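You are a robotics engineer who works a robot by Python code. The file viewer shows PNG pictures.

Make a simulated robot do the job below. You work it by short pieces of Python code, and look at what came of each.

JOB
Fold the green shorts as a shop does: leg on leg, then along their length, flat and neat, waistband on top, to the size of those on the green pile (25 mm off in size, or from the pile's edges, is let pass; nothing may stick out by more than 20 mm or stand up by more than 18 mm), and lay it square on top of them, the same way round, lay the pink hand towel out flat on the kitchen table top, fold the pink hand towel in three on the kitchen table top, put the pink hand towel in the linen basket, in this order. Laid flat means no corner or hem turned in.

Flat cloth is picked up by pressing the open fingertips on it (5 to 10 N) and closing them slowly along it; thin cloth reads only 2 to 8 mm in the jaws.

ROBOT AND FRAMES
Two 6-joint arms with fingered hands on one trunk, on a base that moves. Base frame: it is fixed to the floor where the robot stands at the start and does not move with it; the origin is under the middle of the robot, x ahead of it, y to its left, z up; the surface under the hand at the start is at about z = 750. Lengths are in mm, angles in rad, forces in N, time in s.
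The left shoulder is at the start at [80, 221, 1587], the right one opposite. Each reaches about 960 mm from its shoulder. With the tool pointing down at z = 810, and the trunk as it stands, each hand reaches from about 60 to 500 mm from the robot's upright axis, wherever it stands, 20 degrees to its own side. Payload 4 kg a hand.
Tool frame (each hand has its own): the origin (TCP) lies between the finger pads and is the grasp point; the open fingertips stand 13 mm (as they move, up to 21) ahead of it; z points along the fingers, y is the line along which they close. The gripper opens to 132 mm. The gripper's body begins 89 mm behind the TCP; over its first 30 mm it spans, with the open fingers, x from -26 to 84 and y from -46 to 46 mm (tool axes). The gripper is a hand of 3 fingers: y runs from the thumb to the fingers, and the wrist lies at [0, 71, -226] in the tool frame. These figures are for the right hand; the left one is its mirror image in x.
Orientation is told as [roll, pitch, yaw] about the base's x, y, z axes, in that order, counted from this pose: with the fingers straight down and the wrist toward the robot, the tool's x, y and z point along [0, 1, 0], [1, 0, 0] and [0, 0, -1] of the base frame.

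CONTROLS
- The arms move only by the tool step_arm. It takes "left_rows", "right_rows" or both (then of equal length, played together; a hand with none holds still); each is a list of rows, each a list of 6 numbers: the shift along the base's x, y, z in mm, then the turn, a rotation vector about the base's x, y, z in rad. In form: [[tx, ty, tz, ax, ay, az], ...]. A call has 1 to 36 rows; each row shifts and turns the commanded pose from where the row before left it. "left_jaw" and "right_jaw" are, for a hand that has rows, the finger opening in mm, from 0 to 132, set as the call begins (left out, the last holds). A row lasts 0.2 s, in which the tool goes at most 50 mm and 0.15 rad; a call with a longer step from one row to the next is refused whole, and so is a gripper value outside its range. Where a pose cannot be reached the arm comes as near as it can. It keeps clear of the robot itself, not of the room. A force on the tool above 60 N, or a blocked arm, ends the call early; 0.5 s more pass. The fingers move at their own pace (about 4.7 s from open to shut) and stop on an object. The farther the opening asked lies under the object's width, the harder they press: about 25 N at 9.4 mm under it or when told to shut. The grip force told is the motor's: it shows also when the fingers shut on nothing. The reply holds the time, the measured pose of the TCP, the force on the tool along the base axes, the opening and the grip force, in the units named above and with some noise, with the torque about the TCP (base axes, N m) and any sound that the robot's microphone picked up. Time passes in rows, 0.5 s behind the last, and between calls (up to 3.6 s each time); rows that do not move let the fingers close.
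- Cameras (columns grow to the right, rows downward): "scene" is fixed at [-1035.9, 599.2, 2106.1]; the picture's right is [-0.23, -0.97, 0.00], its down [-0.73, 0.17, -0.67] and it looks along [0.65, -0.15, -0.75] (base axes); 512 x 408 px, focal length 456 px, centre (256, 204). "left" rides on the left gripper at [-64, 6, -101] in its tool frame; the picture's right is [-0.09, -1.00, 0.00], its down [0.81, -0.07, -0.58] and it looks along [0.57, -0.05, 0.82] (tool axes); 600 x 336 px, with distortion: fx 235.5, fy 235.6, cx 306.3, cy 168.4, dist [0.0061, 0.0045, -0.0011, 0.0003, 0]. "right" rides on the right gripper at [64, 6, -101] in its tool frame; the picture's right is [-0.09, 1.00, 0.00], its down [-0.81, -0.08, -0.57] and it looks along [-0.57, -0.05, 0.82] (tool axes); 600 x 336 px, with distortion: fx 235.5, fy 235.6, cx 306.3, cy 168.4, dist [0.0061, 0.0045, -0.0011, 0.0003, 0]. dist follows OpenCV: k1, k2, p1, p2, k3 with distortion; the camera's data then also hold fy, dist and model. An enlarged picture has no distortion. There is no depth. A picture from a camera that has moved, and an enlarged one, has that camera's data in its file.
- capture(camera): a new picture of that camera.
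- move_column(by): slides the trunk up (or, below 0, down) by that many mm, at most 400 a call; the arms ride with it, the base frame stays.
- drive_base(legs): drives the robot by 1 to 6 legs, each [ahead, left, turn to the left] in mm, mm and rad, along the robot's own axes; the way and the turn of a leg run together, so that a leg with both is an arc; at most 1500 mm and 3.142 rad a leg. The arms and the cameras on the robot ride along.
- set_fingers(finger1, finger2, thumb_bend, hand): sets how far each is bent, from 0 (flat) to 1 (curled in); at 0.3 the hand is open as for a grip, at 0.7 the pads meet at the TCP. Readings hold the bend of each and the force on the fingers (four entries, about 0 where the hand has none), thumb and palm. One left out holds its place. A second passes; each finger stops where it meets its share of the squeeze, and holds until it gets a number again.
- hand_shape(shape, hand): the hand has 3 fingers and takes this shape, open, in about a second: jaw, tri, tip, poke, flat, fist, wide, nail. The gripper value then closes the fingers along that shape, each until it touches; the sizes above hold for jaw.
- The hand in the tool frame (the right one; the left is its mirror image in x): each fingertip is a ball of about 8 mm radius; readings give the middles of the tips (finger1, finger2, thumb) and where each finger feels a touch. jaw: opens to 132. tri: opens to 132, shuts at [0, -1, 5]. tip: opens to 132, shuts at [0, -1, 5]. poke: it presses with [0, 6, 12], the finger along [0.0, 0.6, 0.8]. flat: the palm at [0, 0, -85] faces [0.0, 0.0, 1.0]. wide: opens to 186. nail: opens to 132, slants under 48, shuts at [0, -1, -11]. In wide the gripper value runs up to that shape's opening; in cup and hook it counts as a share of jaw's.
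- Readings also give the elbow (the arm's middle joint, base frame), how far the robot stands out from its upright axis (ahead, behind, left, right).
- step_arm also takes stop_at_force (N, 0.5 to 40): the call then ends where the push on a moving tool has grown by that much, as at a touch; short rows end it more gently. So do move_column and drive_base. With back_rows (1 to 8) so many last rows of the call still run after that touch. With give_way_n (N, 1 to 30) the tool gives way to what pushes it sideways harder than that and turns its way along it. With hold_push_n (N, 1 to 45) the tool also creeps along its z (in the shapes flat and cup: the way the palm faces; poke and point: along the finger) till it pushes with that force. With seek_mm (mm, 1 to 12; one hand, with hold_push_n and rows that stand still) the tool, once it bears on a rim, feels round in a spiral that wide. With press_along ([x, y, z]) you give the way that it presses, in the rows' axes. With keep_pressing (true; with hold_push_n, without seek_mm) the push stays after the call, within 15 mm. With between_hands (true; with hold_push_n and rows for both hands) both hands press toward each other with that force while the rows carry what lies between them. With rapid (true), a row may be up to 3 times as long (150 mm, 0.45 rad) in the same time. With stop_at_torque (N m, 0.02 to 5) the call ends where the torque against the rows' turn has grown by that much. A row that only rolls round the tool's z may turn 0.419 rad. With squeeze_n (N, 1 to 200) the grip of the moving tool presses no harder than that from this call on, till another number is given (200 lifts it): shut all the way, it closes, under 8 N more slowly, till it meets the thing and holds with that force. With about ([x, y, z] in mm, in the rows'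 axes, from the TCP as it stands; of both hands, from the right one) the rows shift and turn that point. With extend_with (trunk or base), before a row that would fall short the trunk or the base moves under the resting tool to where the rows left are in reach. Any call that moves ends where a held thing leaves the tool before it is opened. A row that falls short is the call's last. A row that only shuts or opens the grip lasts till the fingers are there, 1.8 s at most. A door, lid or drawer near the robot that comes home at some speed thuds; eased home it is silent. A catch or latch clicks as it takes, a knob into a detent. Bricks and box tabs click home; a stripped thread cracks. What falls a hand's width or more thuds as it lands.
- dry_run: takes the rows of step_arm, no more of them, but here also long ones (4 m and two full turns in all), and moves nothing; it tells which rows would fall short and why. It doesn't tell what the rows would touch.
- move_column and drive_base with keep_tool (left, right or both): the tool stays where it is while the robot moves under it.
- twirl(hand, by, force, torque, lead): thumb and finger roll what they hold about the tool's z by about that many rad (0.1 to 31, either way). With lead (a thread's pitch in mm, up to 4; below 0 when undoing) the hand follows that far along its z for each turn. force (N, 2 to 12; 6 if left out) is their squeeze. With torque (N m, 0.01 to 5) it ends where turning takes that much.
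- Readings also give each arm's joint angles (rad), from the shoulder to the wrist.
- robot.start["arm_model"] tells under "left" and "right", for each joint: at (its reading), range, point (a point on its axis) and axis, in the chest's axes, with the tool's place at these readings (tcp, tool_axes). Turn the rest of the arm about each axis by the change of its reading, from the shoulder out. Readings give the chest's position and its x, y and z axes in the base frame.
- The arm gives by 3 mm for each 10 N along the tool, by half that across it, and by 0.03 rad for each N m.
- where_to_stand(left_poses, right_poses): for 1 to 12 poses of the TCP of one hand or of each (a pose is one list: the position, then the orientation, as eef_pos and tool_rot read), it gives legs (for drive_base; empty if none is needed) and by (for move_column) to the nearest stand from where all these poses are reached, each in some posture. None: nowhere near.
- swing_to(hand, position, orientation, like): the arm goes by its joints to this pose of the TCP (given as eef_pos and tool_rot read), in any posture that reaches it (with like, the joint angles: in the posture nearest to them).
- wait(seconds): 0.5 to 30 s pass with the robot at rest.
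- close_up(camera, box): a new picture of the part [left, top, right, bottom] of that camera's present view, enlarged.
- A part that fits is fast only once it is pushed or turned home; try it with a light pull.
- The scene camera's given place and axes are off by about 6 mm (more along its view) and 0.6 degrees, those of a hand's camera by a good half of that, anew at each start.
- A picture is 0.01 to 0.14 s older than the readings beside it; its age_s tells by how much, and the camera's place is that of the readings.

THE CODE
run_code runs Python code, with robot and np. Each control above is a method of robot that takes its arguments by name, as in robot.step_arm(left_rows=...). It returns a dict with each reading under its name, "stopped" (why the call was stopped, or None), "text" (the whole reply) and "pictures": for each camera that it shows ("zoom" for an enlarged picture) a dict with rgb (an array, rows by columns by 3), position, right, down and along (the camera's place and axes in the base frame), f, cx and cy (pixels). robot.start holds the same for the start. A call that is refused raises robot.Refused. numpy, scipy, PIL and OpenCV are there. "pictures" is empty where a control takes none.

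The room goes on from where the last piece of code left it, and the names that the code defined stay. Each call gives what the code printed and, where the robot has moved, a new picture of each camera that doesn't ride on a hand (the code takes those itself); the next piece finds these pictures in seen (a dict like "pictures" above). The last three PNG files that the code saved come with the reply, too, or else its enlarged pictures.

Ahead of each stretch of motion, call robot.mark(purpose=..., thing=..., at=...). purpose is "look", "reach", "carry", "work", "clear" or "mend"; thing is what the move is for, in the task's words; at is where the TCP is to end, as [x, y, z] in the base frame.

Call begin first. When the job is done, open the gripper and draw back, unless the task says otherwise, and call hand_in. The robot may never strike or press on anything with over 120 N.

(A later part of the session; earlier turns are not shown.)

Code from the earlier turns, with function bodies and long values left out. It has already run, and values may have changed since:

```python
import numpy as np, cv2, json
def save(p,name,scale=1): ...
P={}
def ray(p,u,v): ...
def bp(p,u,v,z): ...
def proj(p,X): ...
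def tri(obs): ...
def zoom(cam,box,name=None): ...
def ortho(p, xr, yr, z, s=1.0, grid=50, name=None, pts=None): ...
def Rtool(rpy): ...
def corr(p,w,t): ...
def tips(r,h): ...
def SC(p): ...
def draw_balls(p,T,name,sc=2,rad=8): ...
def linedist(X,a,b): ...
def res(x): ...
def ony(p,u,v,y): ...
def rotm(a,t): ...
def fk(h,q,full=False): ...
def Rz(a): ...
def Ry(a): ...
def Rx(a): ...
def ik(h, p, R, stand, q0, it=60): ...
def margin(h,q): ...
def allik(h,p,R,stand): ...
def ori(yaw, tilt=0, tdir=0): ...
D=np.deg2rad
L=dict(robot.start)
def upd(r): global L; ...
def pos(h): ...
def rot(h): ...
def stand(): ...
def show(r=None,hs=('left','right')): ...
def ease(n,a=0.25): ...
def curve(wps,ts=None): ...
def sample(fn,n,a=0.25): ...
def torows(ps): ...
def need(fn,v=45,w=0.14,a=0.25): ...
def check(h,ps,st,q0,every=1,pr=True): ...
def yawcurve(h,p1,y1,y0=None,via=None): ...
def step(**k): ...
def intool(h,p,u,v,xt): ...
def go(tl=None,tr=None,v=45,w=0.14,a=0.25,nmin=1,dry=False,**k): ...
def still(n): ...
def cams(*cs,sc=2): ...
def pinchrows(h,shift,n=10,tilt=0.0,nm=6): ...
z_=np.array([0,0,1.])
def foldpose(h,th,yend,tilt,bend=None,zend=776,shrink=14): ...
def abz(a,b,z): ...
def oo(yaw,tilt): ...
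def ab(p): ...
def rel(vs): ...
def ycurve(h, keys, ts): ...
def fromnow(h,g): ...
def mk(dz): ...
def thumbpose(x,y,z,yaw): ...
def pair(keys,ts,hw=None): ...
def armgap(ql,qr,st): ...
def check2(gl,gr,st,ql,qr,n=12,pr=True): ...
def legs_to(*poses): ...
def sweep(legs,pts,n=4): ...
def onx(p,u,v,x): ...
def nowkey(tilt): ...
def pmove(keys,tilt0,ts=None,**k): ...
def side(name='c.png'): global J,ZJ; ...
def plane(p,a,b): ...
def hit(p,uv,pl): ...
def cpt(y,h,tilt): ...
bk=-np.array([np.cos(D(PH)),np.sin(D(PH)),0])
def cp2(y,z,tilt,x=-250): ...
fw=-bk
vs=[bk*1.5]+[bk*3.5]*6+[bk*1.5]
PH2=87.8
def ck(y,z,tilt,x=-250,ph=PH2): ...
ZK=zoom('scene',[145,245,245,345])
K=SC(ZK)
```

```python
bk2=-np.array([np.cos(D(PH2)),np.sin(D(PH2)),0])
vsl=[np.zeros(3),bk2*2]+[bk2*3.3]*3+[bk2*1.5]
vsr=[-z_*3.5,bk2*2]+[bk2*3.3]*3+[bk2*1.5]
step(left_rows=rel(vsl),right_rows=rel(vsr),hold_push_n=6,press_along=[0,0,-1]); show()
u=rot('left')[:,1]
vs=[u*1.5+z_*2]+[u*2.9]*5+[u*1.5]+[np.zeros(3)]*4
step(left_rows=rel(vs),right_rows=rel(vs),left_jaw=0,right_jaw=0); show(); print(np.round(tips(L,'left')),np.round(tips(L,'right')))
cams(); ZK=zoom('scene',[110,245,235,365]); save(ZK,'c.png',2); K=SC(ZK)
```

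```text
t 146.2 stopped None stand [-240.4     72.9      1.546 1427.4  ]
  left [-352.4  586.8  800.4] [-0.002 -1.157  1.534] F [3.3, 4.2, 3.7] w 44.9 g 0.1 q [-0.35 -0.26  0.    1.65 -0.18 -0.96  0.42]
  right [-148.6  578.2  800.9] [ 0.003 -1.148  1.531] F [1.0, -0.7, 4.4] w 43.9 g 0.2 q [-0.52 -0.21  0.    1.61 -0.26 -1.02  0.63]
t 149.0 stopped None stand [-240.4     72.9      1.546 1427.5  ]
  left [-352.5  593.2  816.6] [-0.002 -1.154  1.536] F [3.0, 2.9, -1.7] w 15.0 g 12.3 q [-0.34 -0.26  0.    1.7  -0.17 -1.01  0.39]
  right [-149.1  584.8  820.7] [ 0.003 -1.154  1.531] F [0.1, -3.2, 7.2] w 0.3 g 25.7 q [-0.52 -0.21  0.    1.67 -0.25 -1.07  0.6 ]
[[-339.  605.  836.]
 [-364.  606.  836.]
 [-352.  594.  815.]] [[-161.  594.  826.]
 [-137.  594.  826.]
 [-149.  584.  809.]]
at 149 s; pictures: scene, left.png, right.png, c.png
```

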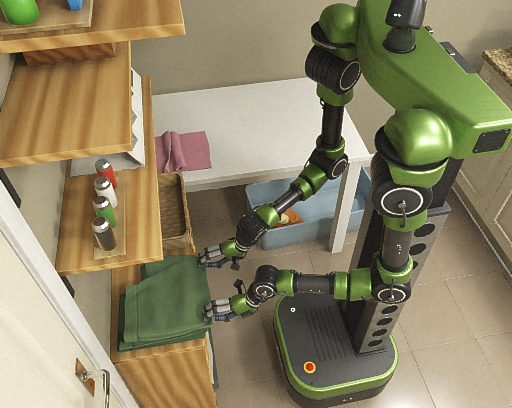

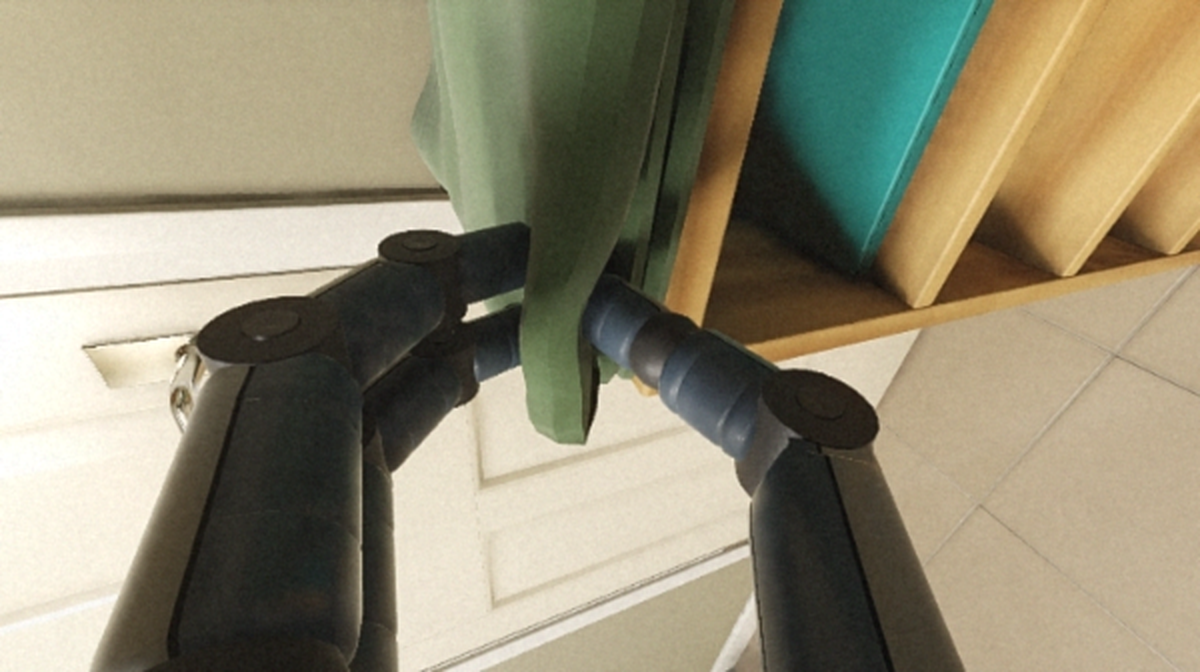

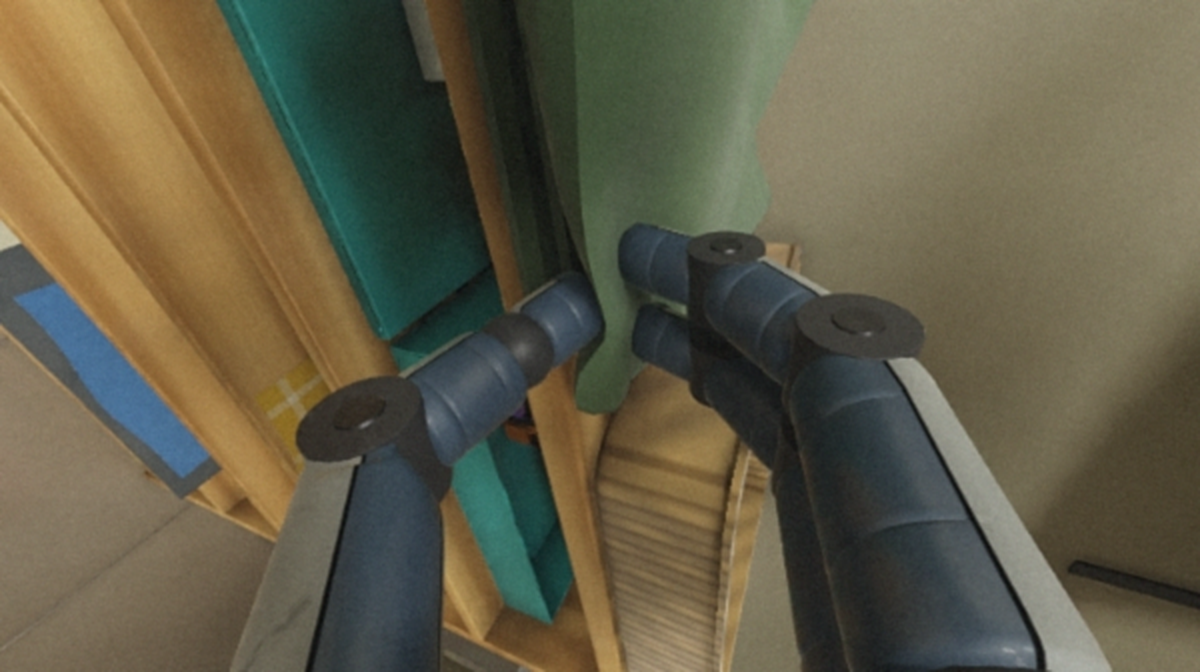

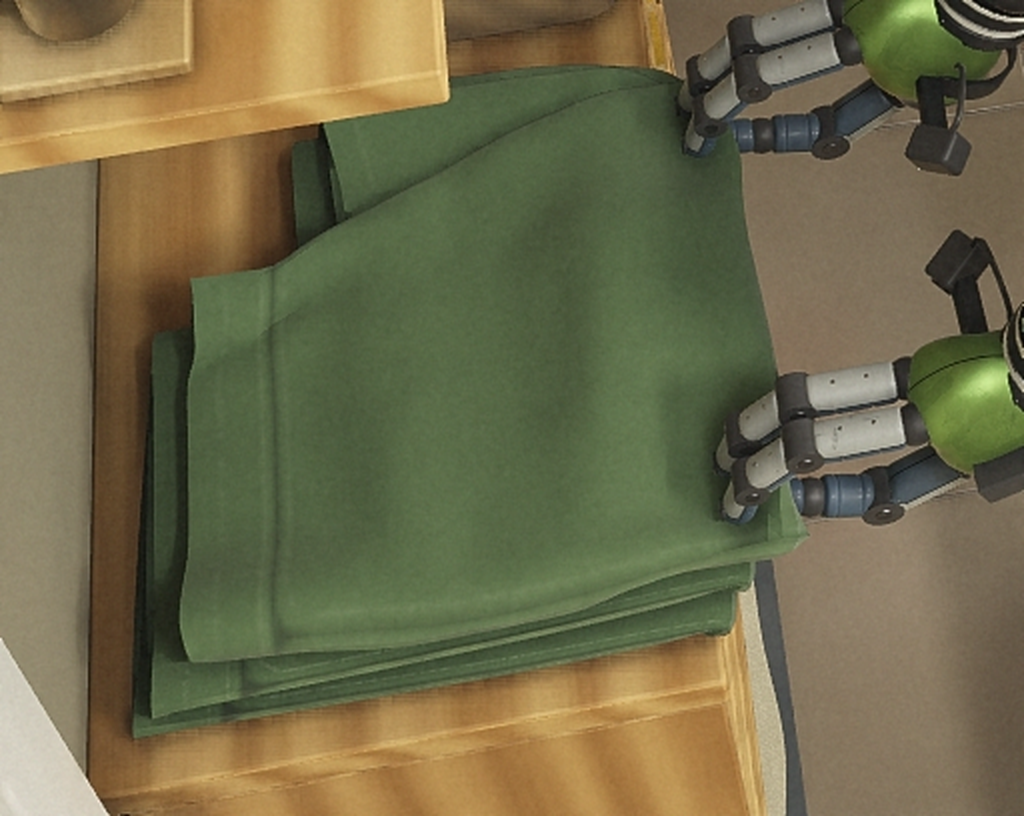

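```python
ZH=zoom('left',[220,80,360,240]); save(ZH,'a.png',2)
ZI=zoom('right',[240,80,380,240]); save(ZI,'b.png',2)
ZK=zoom('scene',[180,245,225,285]); save(ZK,'c.png',2); K=SC(ZK)
print(L['left_fingertips'],L['right_fingertips'],L['left_bend'],L['right_bend'],L['left_finger forces'],L['right_finger forces'])
print([(proj(K,t)[0]*2).round() for t in tips(L,'right')])
```

```text
[[-12.8, 23.1, 3.3], [11.7, 22.3, 3.6], [-0.4, -1.1, 0.9]] [[11.9, 8.0, 6.1], [-12.0, 8.9, 6.4], [0.3, -11.2, 4.4]] [0.61, 0.62, 0.73] [0.7, 0.69, 0.68] [0.0, 0.0, 0.1, 0.0, 0.0, 0.0] [0.0, 0.0, 0.0, 0.1, 0.5, 0.1]
[array([460., 435.]), array([440., 314.]), array([518., 425.])]
at 149 s; pictures: a.png, b.png, c.png
```

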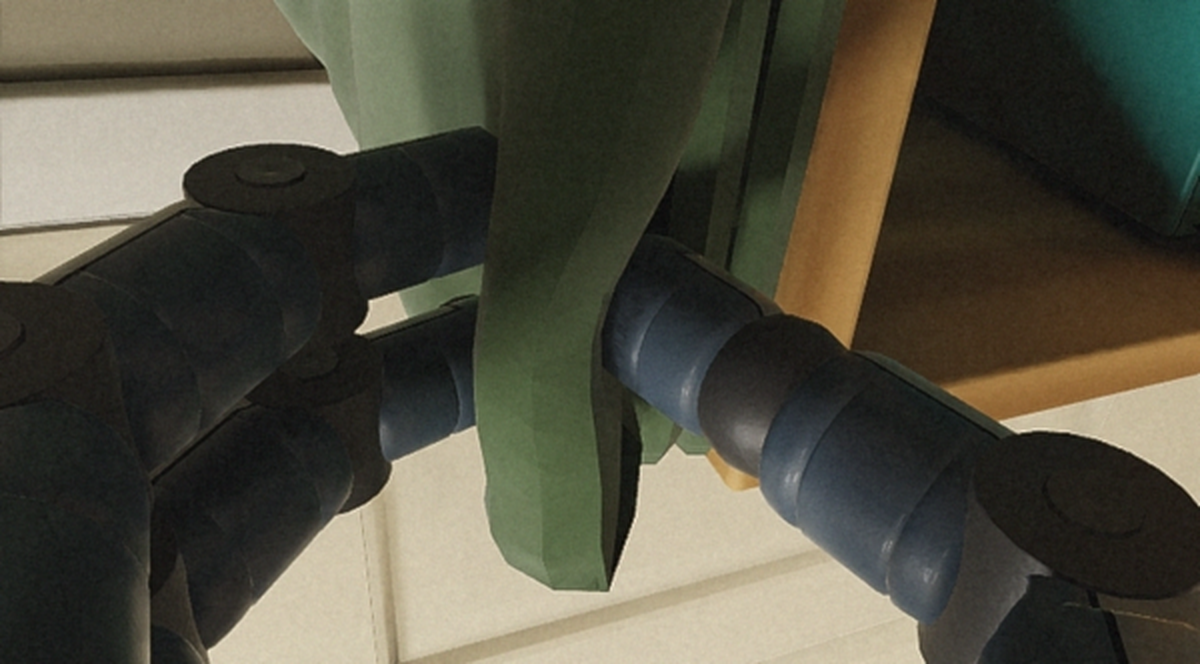

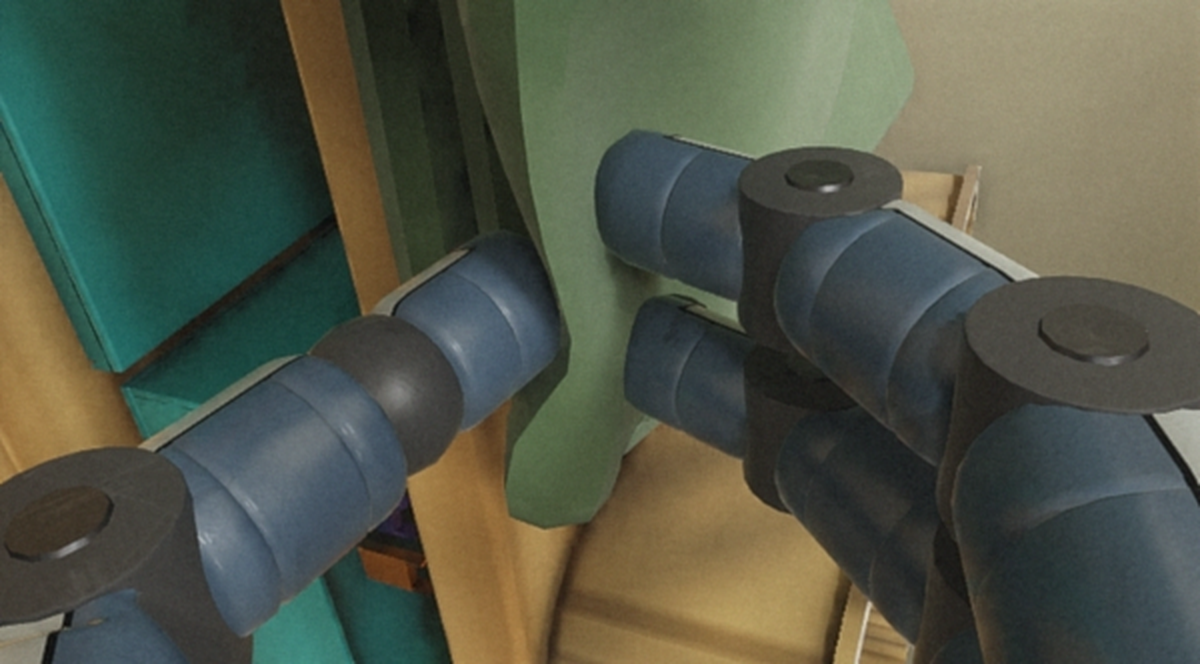

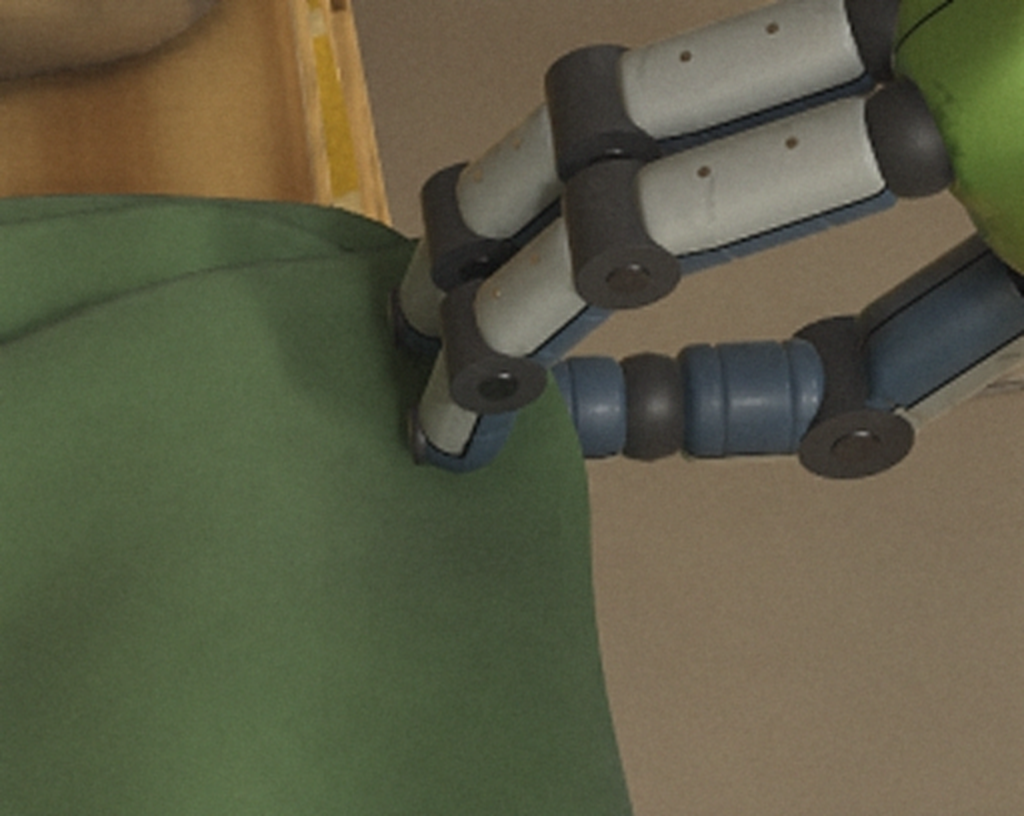

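```python
step(right_rows=rel([bk2*2+z_*2,bk2*4+z_*1,bk2*4,bk2*2]))
step(right_rows=rel([np.zeros(3)]*3+[-bk2*2,-bk2*4,-bk2*4,-bk2*2]),right_jaw=26)
step(right_rows=rel([z_*1,z_*1]+[np.zeros(3)]*5),right_jaw=0); show(); print(L['left_fingertips'],L['right_fingertips'],np.round(tips(L,'right')))
ZI=zoom('right',[240,80,380,240]); save(ZI,'b.png',2)
ZK=zoom('scene',[110,245,235,365]); save(ZK,'c.png',2); K=SC(ZK)
```

```text
t 155.0 stopped None stand [-240.4     72.9      1.546 1427.4  ]
  left [-352.7  593.2  816.5] [-0.002 -1.154  1.536] F [2.4, 2.9, -0.5] w 10.9 g 25.2 q [-0.34 -0.26  0.    1.7  -0.17 -1.01  0.39]
  right [-149.1  585.2  824.6] [ 0.005 -1.154  1.529] F [0.6, -0.7, 5.8] w 1.7 g 24.6 q [-0.52 -0.21  0.    1.68 -0.25 -1.08  0.6 ]
[[-11.6, 22.3, 3.7], [12.5, 22.0, 4.3], [0.0, 1.3, 1.4]] [[12.5, 7.3, 6.4], [-12.2, 8.7, 5.7], [-0.4, -12.0, 3.7]] [[-161.  594.  829.]
 [-137.  593.  830.]
 [-149.  584.  812.]]
at 155 s; pictures: scene, b.png, c.png
```

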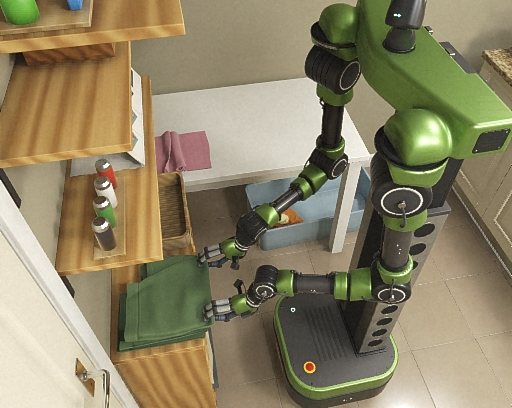

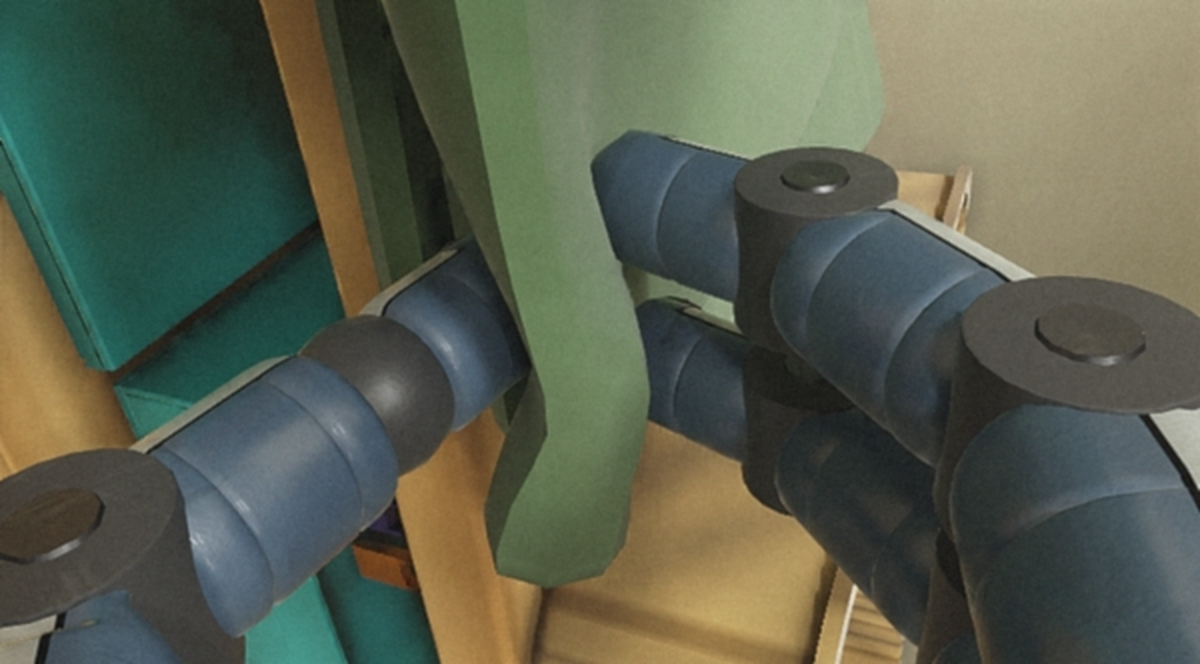

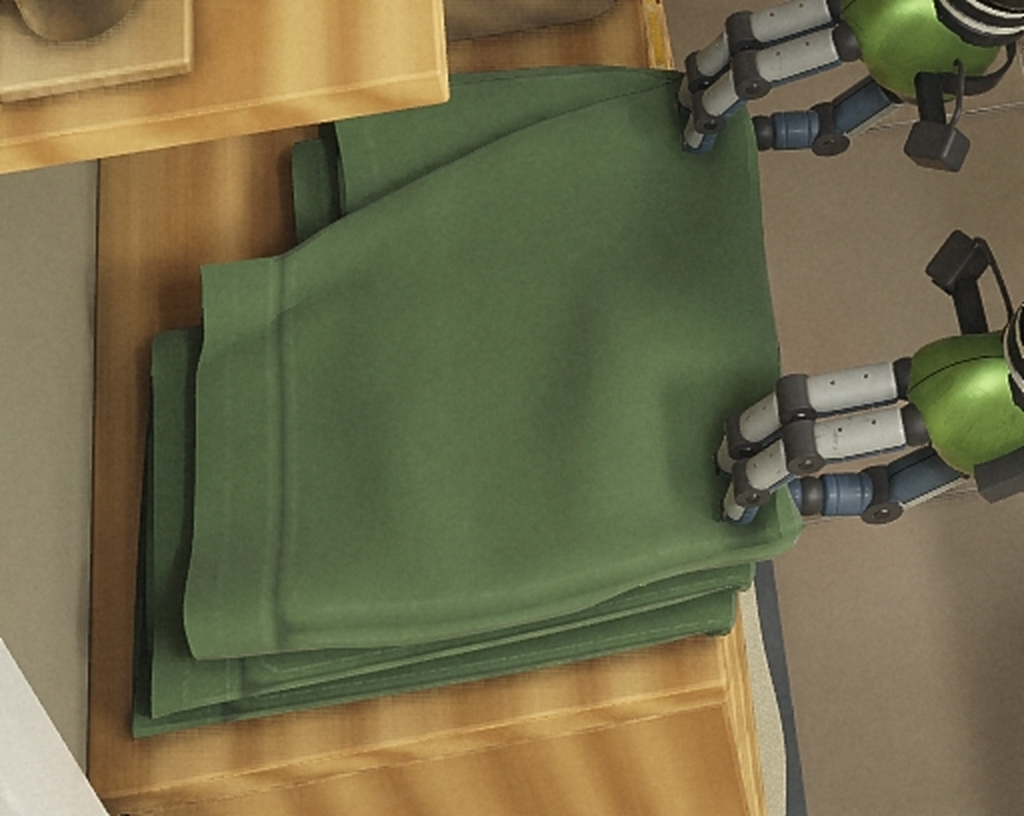

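```python
OFF={'left':11.7,'right':-2.0}
def pin(h): return pos(h)+OFF[h]*rot(h)[:,1]
def nowkey(tilt):
    c=(pin('left')+pin('right'))/2; d=pin('left')-pin('right'); return [*c,np.rad2deg(np.arctan2(d[1],d[0])-np.pi/2)%360,tilt]
_pair=pair
def pair(keys,ts,hw=None):
    gl,gr=_pair(keys,ts,hw)
    def w(g,h):
        def f(s):
            p,R=g(s); return p-OFF[h]*R[:,1],R
        return f
    return w(gl,'left'),w(gr,'right')
HW=np.linalg.norm(pin('left')-pin('right'))/2; print(HW,nowkey(66))
PH=87.9; ZP=810
def cpt(y,h,tilt): return [-253+(y-610)/np.tan(D(PH))*0.5,y,ZP+h,PH,tilt]
robot.mark(purpose='mend',thing='green shorts',at=[-354,615,825])
pmove([cpt(640,75,72),cpt(730,200,81),cpt(785,274,85),cpt(815,280,85),cpt(846,280,85)],66,v=22,a=0.25); show()
cams(); ZK=zoom('scene',[95,265,185,360]); save(ZK,'c.png',2); K=SC(ZK)
```

```text
101.94989850383048 [np.float64(-250.83452501132012), np.float64(591.1623606326862), np.float64(824.9847943302907), np.float64(86.19081973330827), 66]
wrist to shelf 81
t 161.2 stopped None stand [-240.4     72.9      1.546 1427.4  ]
  left [-349.9  849.  1078.2] [ 0.06  -1.482  1.475] F [5.4, 1.9, -3.3] w 9.9 g 25.2 q [-0.18  0.3   0.    1.65 -0.14 -1.17  0.18]
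  right [-146.5  843.3 1090.8] [ 0.002 -1.478  1.532] F [0.0, -1.4, 2.5] w 1.7 g 24.7 q [-0.31  0.35  0.    1.61 -0.24 -1.22  0.31]
at 162 s; pictures: scene, left.png, right.png, c.png
```

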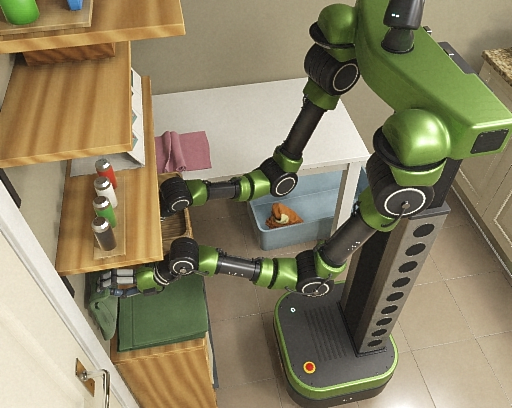

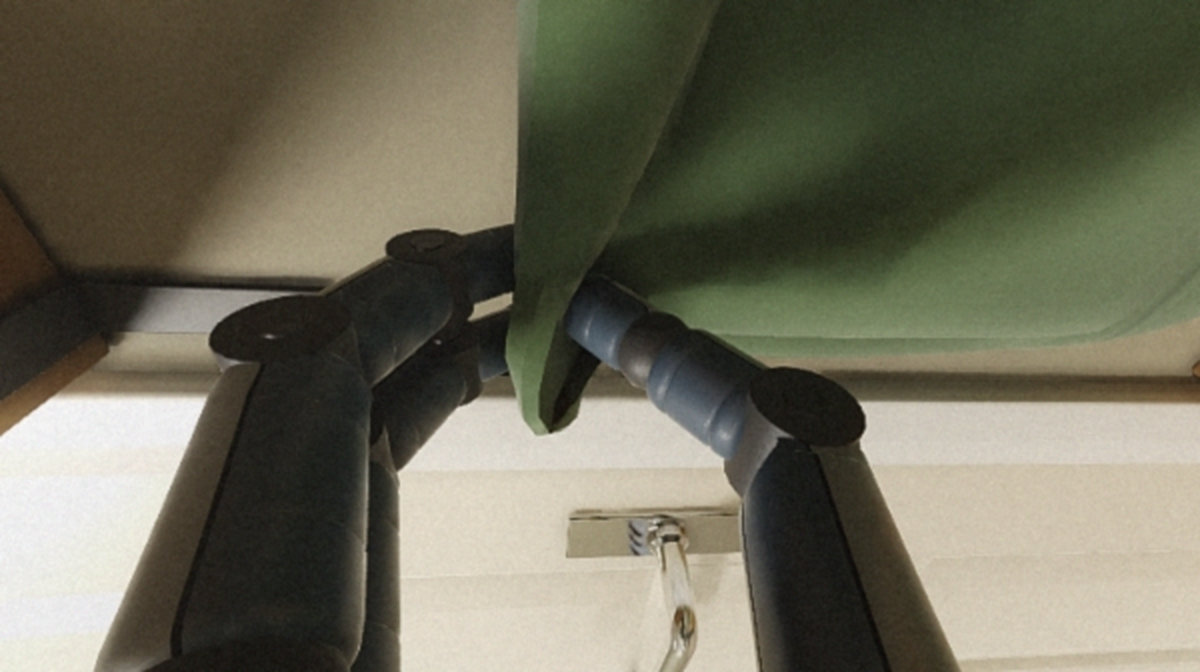

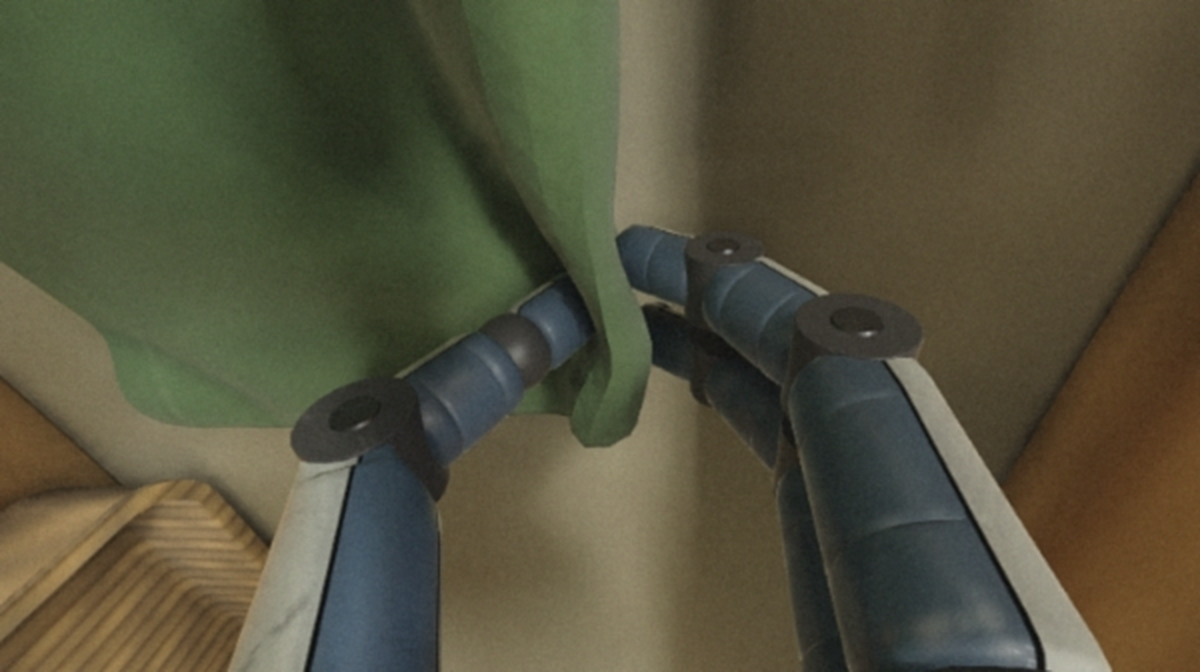

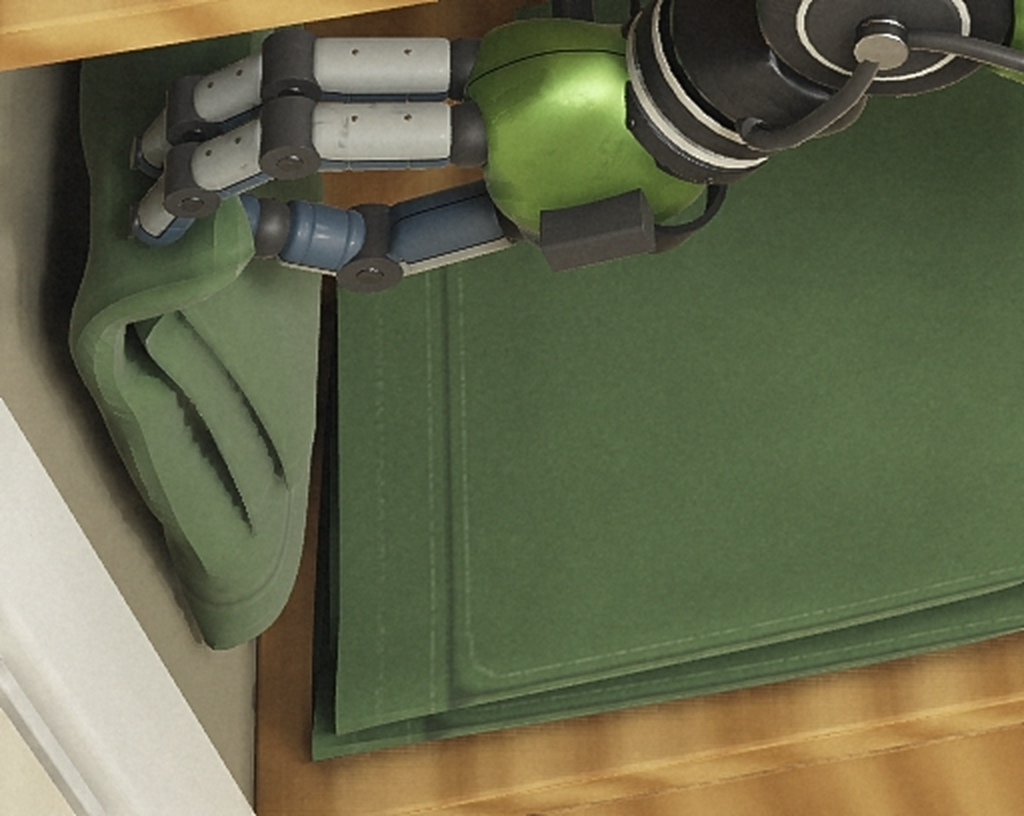

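```python
robot.mark(purpose='carry',thing='green shorts',at=[-354,615,825])
pmove([cpt(846,245,85),cpt(837,226,84),cpt(820,203,83),cpt(814,186,82)],85,v=10,a=0.25); show()
cams(); ZK=zoom('scene',[95,260,190,360]); save(ZK,'c.png',2); K=SC(ZK)
```

```text
wrist to shelf 81
t 165.9 stopped None stand [-240.4     72.9      1.546 1427.4  ]
  left [-351.3  815.4  985.3] [-0.009 -1.435  1.543] F [4.7, 2.7, -1.8] w 9.9 g 25.0 q [-0.2   0.19  0.    1.56 -0.15 -1.02  0.22]
  right [-147.5  809.8  998.5] [-0.019 -1.438  1.553] F [-0.3, -1.2, 2.2] w 1.7 g 25.0 q [-0.33  0.23  0.    1.53 -0.26 -1.06  0.38]
at 166 s; pictures: scene, left.png, right.png, c.png
```

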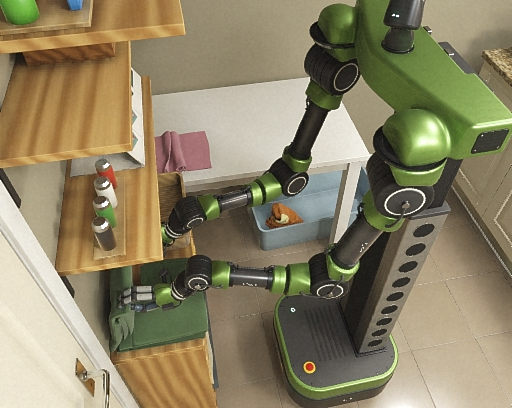

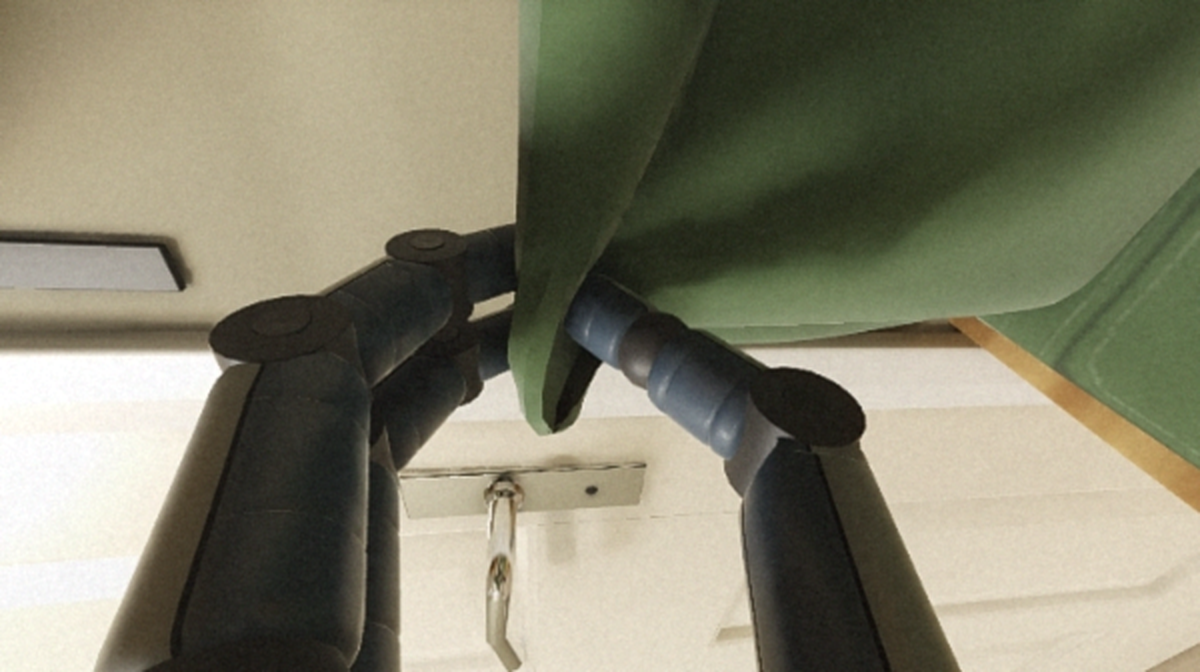

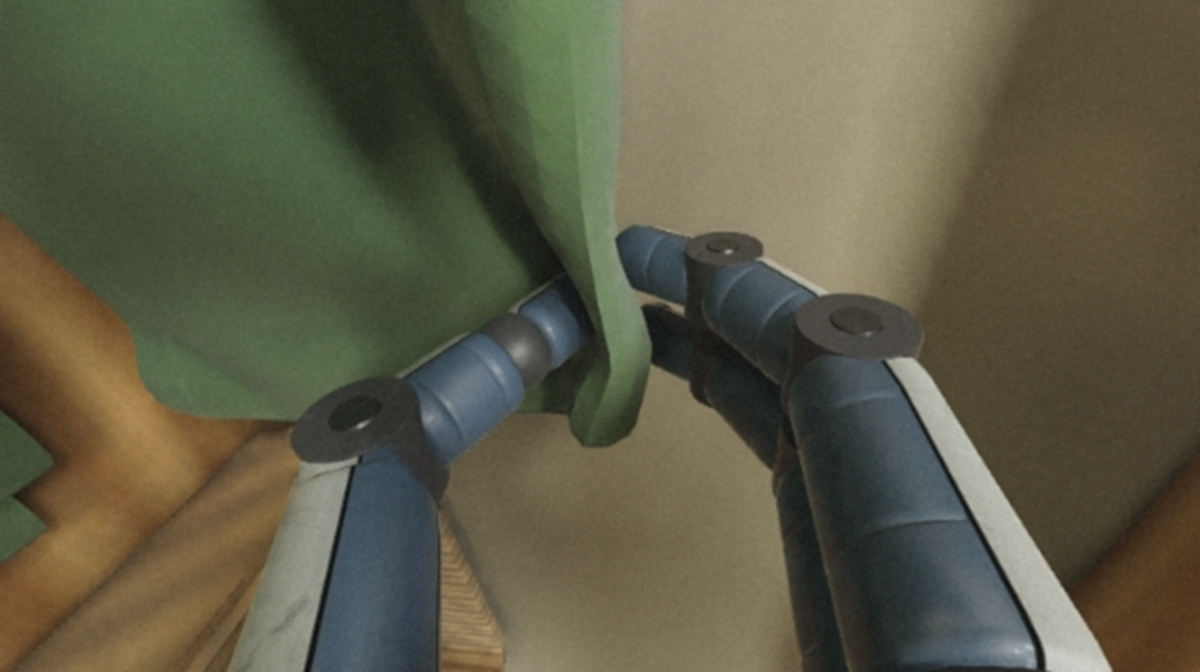

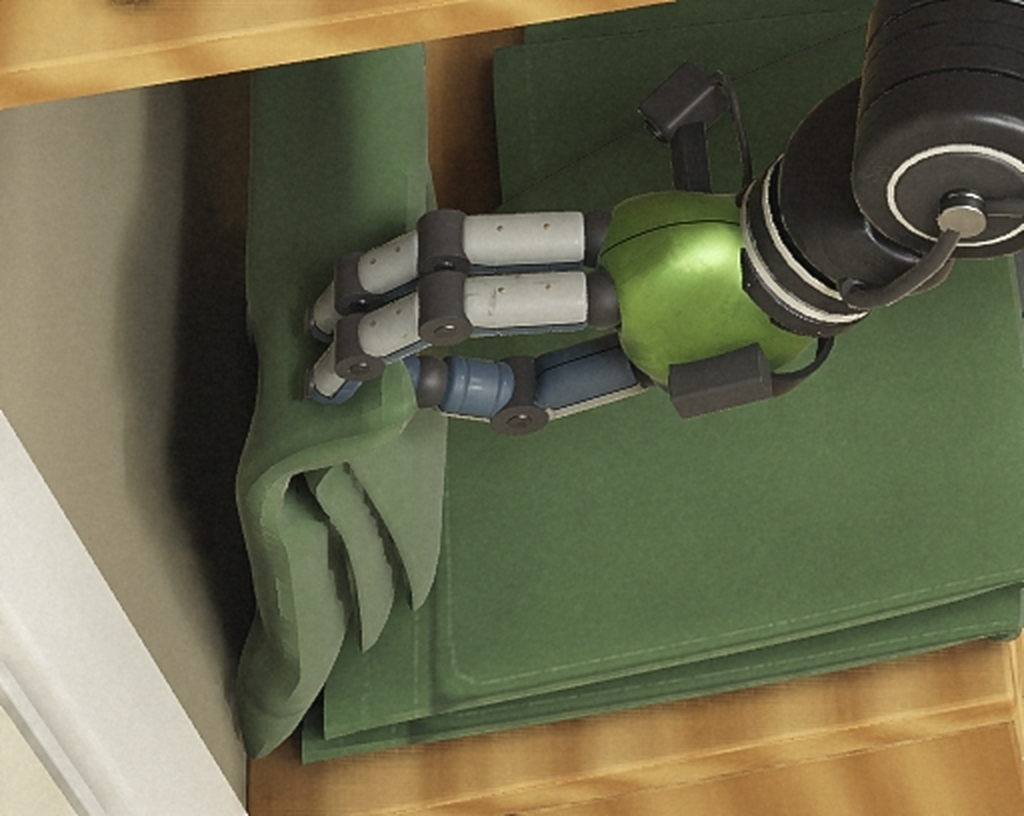

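```python
pmove([cpt(798,172,82),cpt(765,148,81),cpt(730,116,79),cpt(680,68,73),cpt(648,42,68)],82,v=13,a=0.25); show()
cams(); ZK=zoom('scene',[105,245,225,365]); save(ZK,'c.png',2); K=SC(ZK)
```

```text
wrist to shelf 169
t 171.3 stopped None stand [-240.4     72.9      1.546 1427.4  ]
  left [-354.8  647.5  840.6] [-0.007 -1.18   1.541] F [2.9, 3.1, -1.7] w 9.9 g 25.0 q [-0.28 -0.15  0.    1.66 -0.14 -1.05  0.32]
  right [-150.8  645.3  853.8] [ 0.014 -1.183  1.52 ] F [0.2, -1.3, 2.8] w 1.7 g 24.7 q [-0.44 -0.09  0.    1.64 -0.22 -1.12  0.51]
at 171 s; pictures: scene, left.png, right.png, c.png
```

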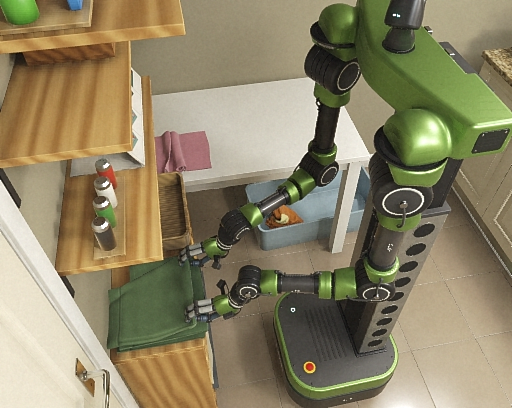

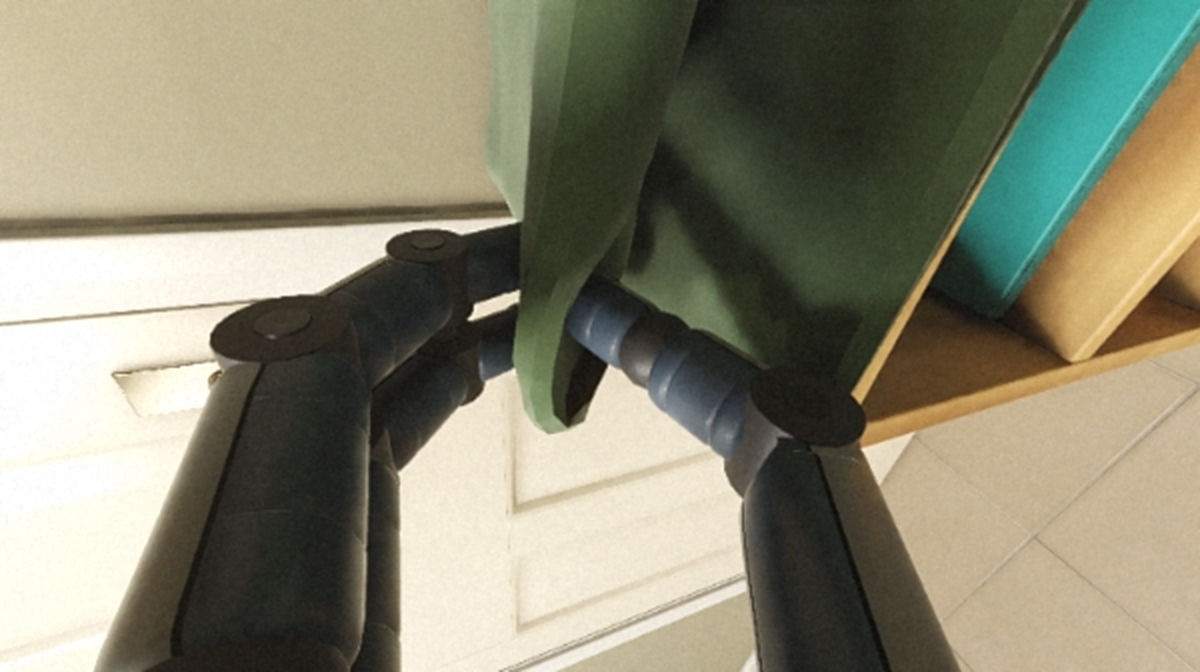

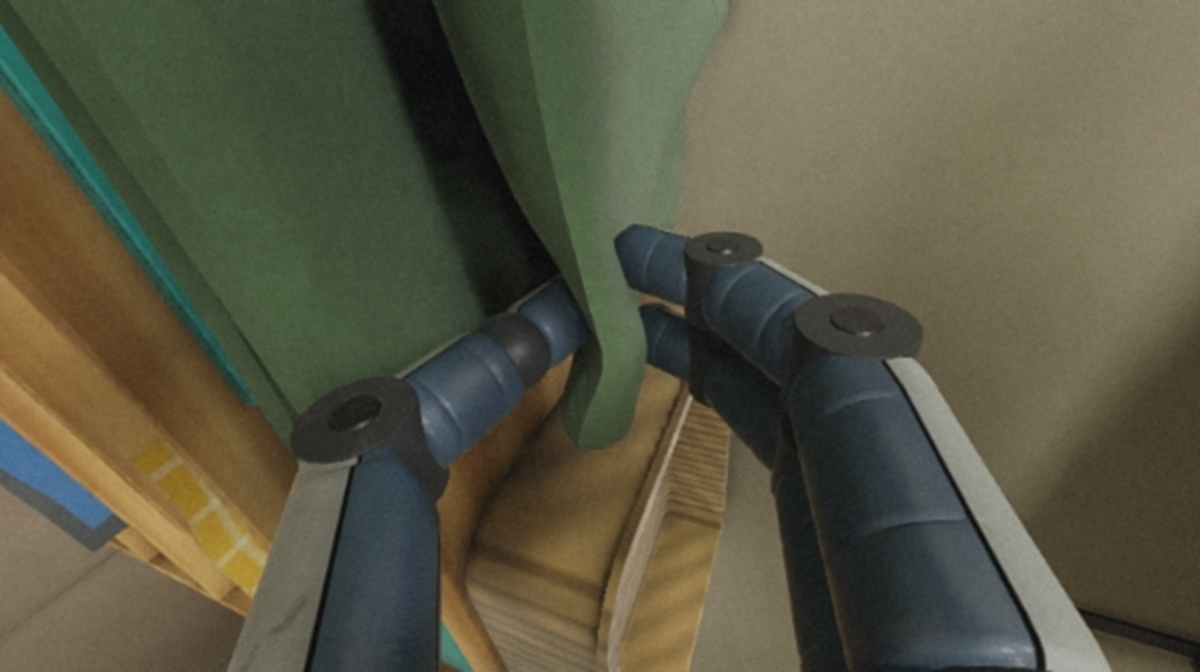

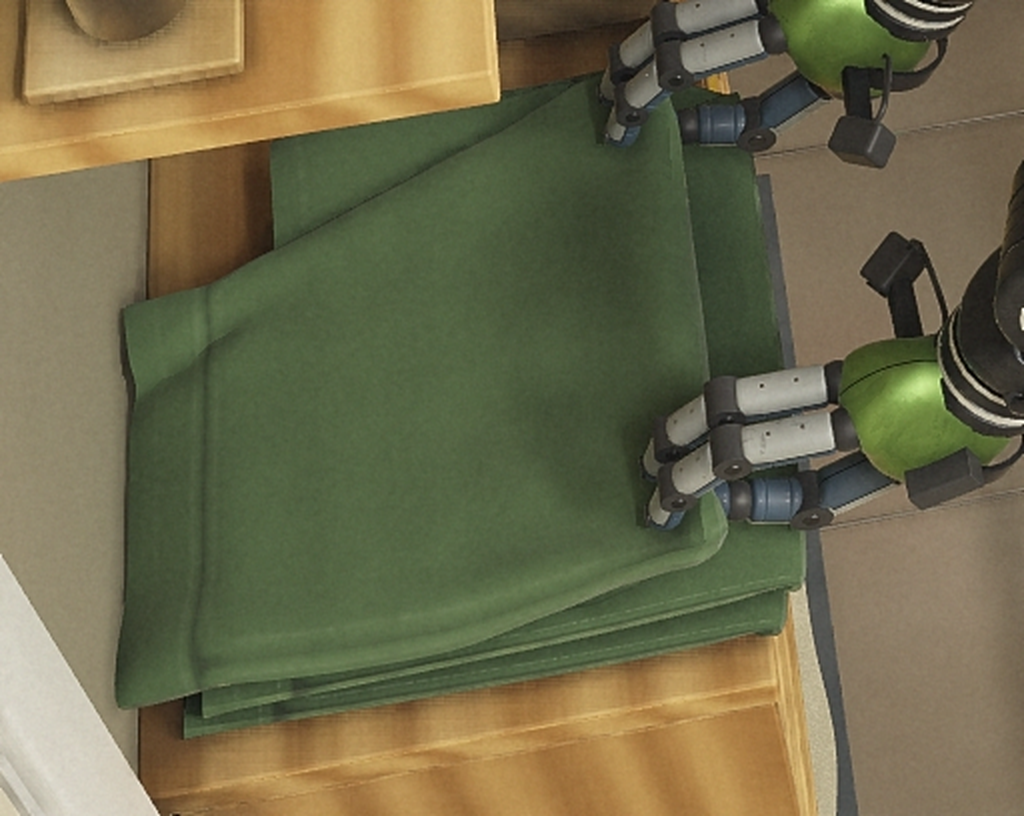

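```python
for n_,(u,v,z) in dict(wbS=(118,706,818),wbO=(123,309,820),hem=(273,220,818),side=(400,662,822),apexL=(727,535,855),apexR=(680,135,852),pileS=(205,715,806),pilefold=(803,587,808),pilefoldR=(738,95,808),lowS=(185,737,788),lowfold=(783,630,790)).items(): print(n_,bp(K,u/2,v/2,z).round())
print(pin('left'),pin('right'))
```

```text
wbS [-379.  904.  818.]
wbO [-180.  898.  820.]
hem [-145.  826.  818.]
side [-389.  783.  822.]
apexL [-380.  634.  855.]
apexR [-165.  626.  852.]
pileS [-386.  870.  806.]
pilefold [-388.  606.  808.]
pilefoldR [-117.  595.  808.]
lowS [-385.  883.  788.]
lowfold [-398.  618.  790.]
[-354.66722277  651.95484216  851.41789035] [-150.83840067  644.54467692  851.94851075]
at 171 s; pictures: none, as the robot has not moved
```

```python
pmove([cpt(630,30,59),[-254.5,617,834,87.9,52]],68,v=7,w=0.06,a=0.3); show()
ZK=zoom('scene',[105,245,225,365]); save(ZK,'c.png',2); K=SC(ZK)
```

```text
wrist to shelf 288
t 173.3 stopped None stand [-240.4     72.9      1.546 1427.4  ]
  left [-357.2  613.7  825.6] [ 0.002 -0.909  1.532] F [2.2, 3.2, -1.1] w 9.5 g 25.3 q [-0.27 -0.13  0.    1.72 -0.06 -1.39  0.26]
  right [-152.1  614.3  835.6] [-0.003 -0.908  1.539] F [-0.2, -0.8, 3.3] w 1.7 g 25.4 q [-0.43 -0.06  0.    1.68 -0.09 -1.43  0.44]
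at 173 s; pictures: scene, c.png
```

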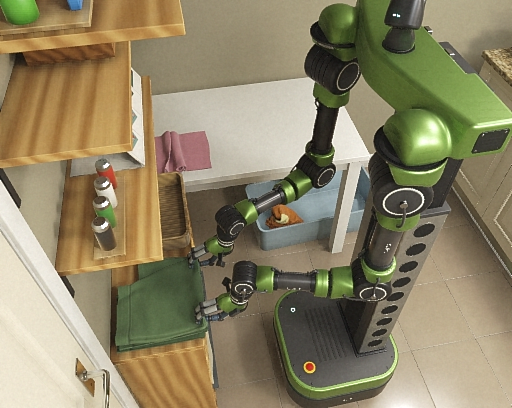

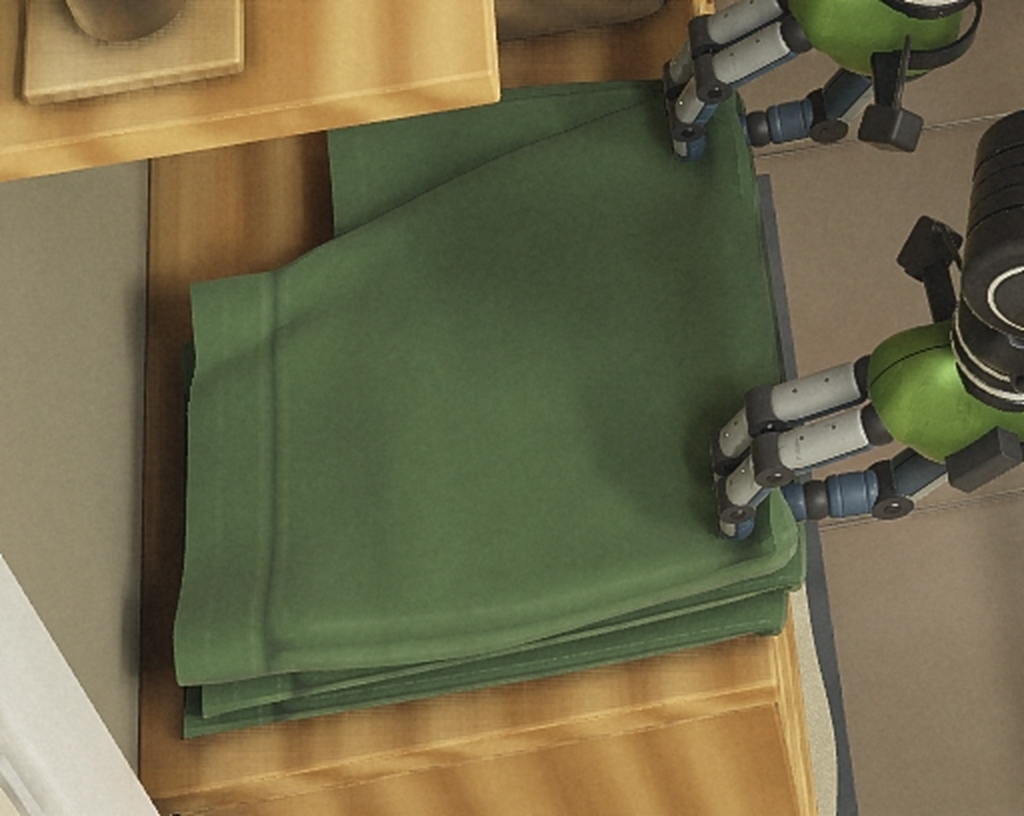

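```python
u=rot('left')[:,1]
tail=[bk2*4,bk2*7,bk2*9+z_*1,bk2*10+z_*3,bk2*10+z_*8,bk2*5+z_*14,z_*10]
vl=[u*2.8]*5+[z_*1.5]+tail; vr=[z_*1.2]*3+[np.zeros(3)]*3+tail
robot.mark(purpose='clear',thing='green shorts',at=(pos('left')+sum(vl)).round().tolist())
step(left_rows=rel(vl),right_rows=rel(vr),left_jaw=28,right_jaw=28); show()
cams(); ZK=zoom('scene',[105,245,225,365]); save(ZK,'c.png',2); K=SC(ZK)
```

```text
t 177.0 stopped None stand [-240.4     72.9      1.546 1427.4  ]
  left [-358.3  577.   873.5] [ 0.002 -0.908  1.531] F [1.7, 1.1, -2.0] w 27.5 g 0.0 q [-0.3  -0.22  0.    1.95 -0.06 -1.52  0.29]
  right [-154.2  568.7  875.1] [-0.003 -0.906  1.539] F [0.9, -2.2, 1.9] w 28.9 g 0.1 q [-0.49 -0.16  0.    1.9  -0.1  -1.56  0.48]
at 177 s; pictures: scene, left.png, right.png, c.png
```

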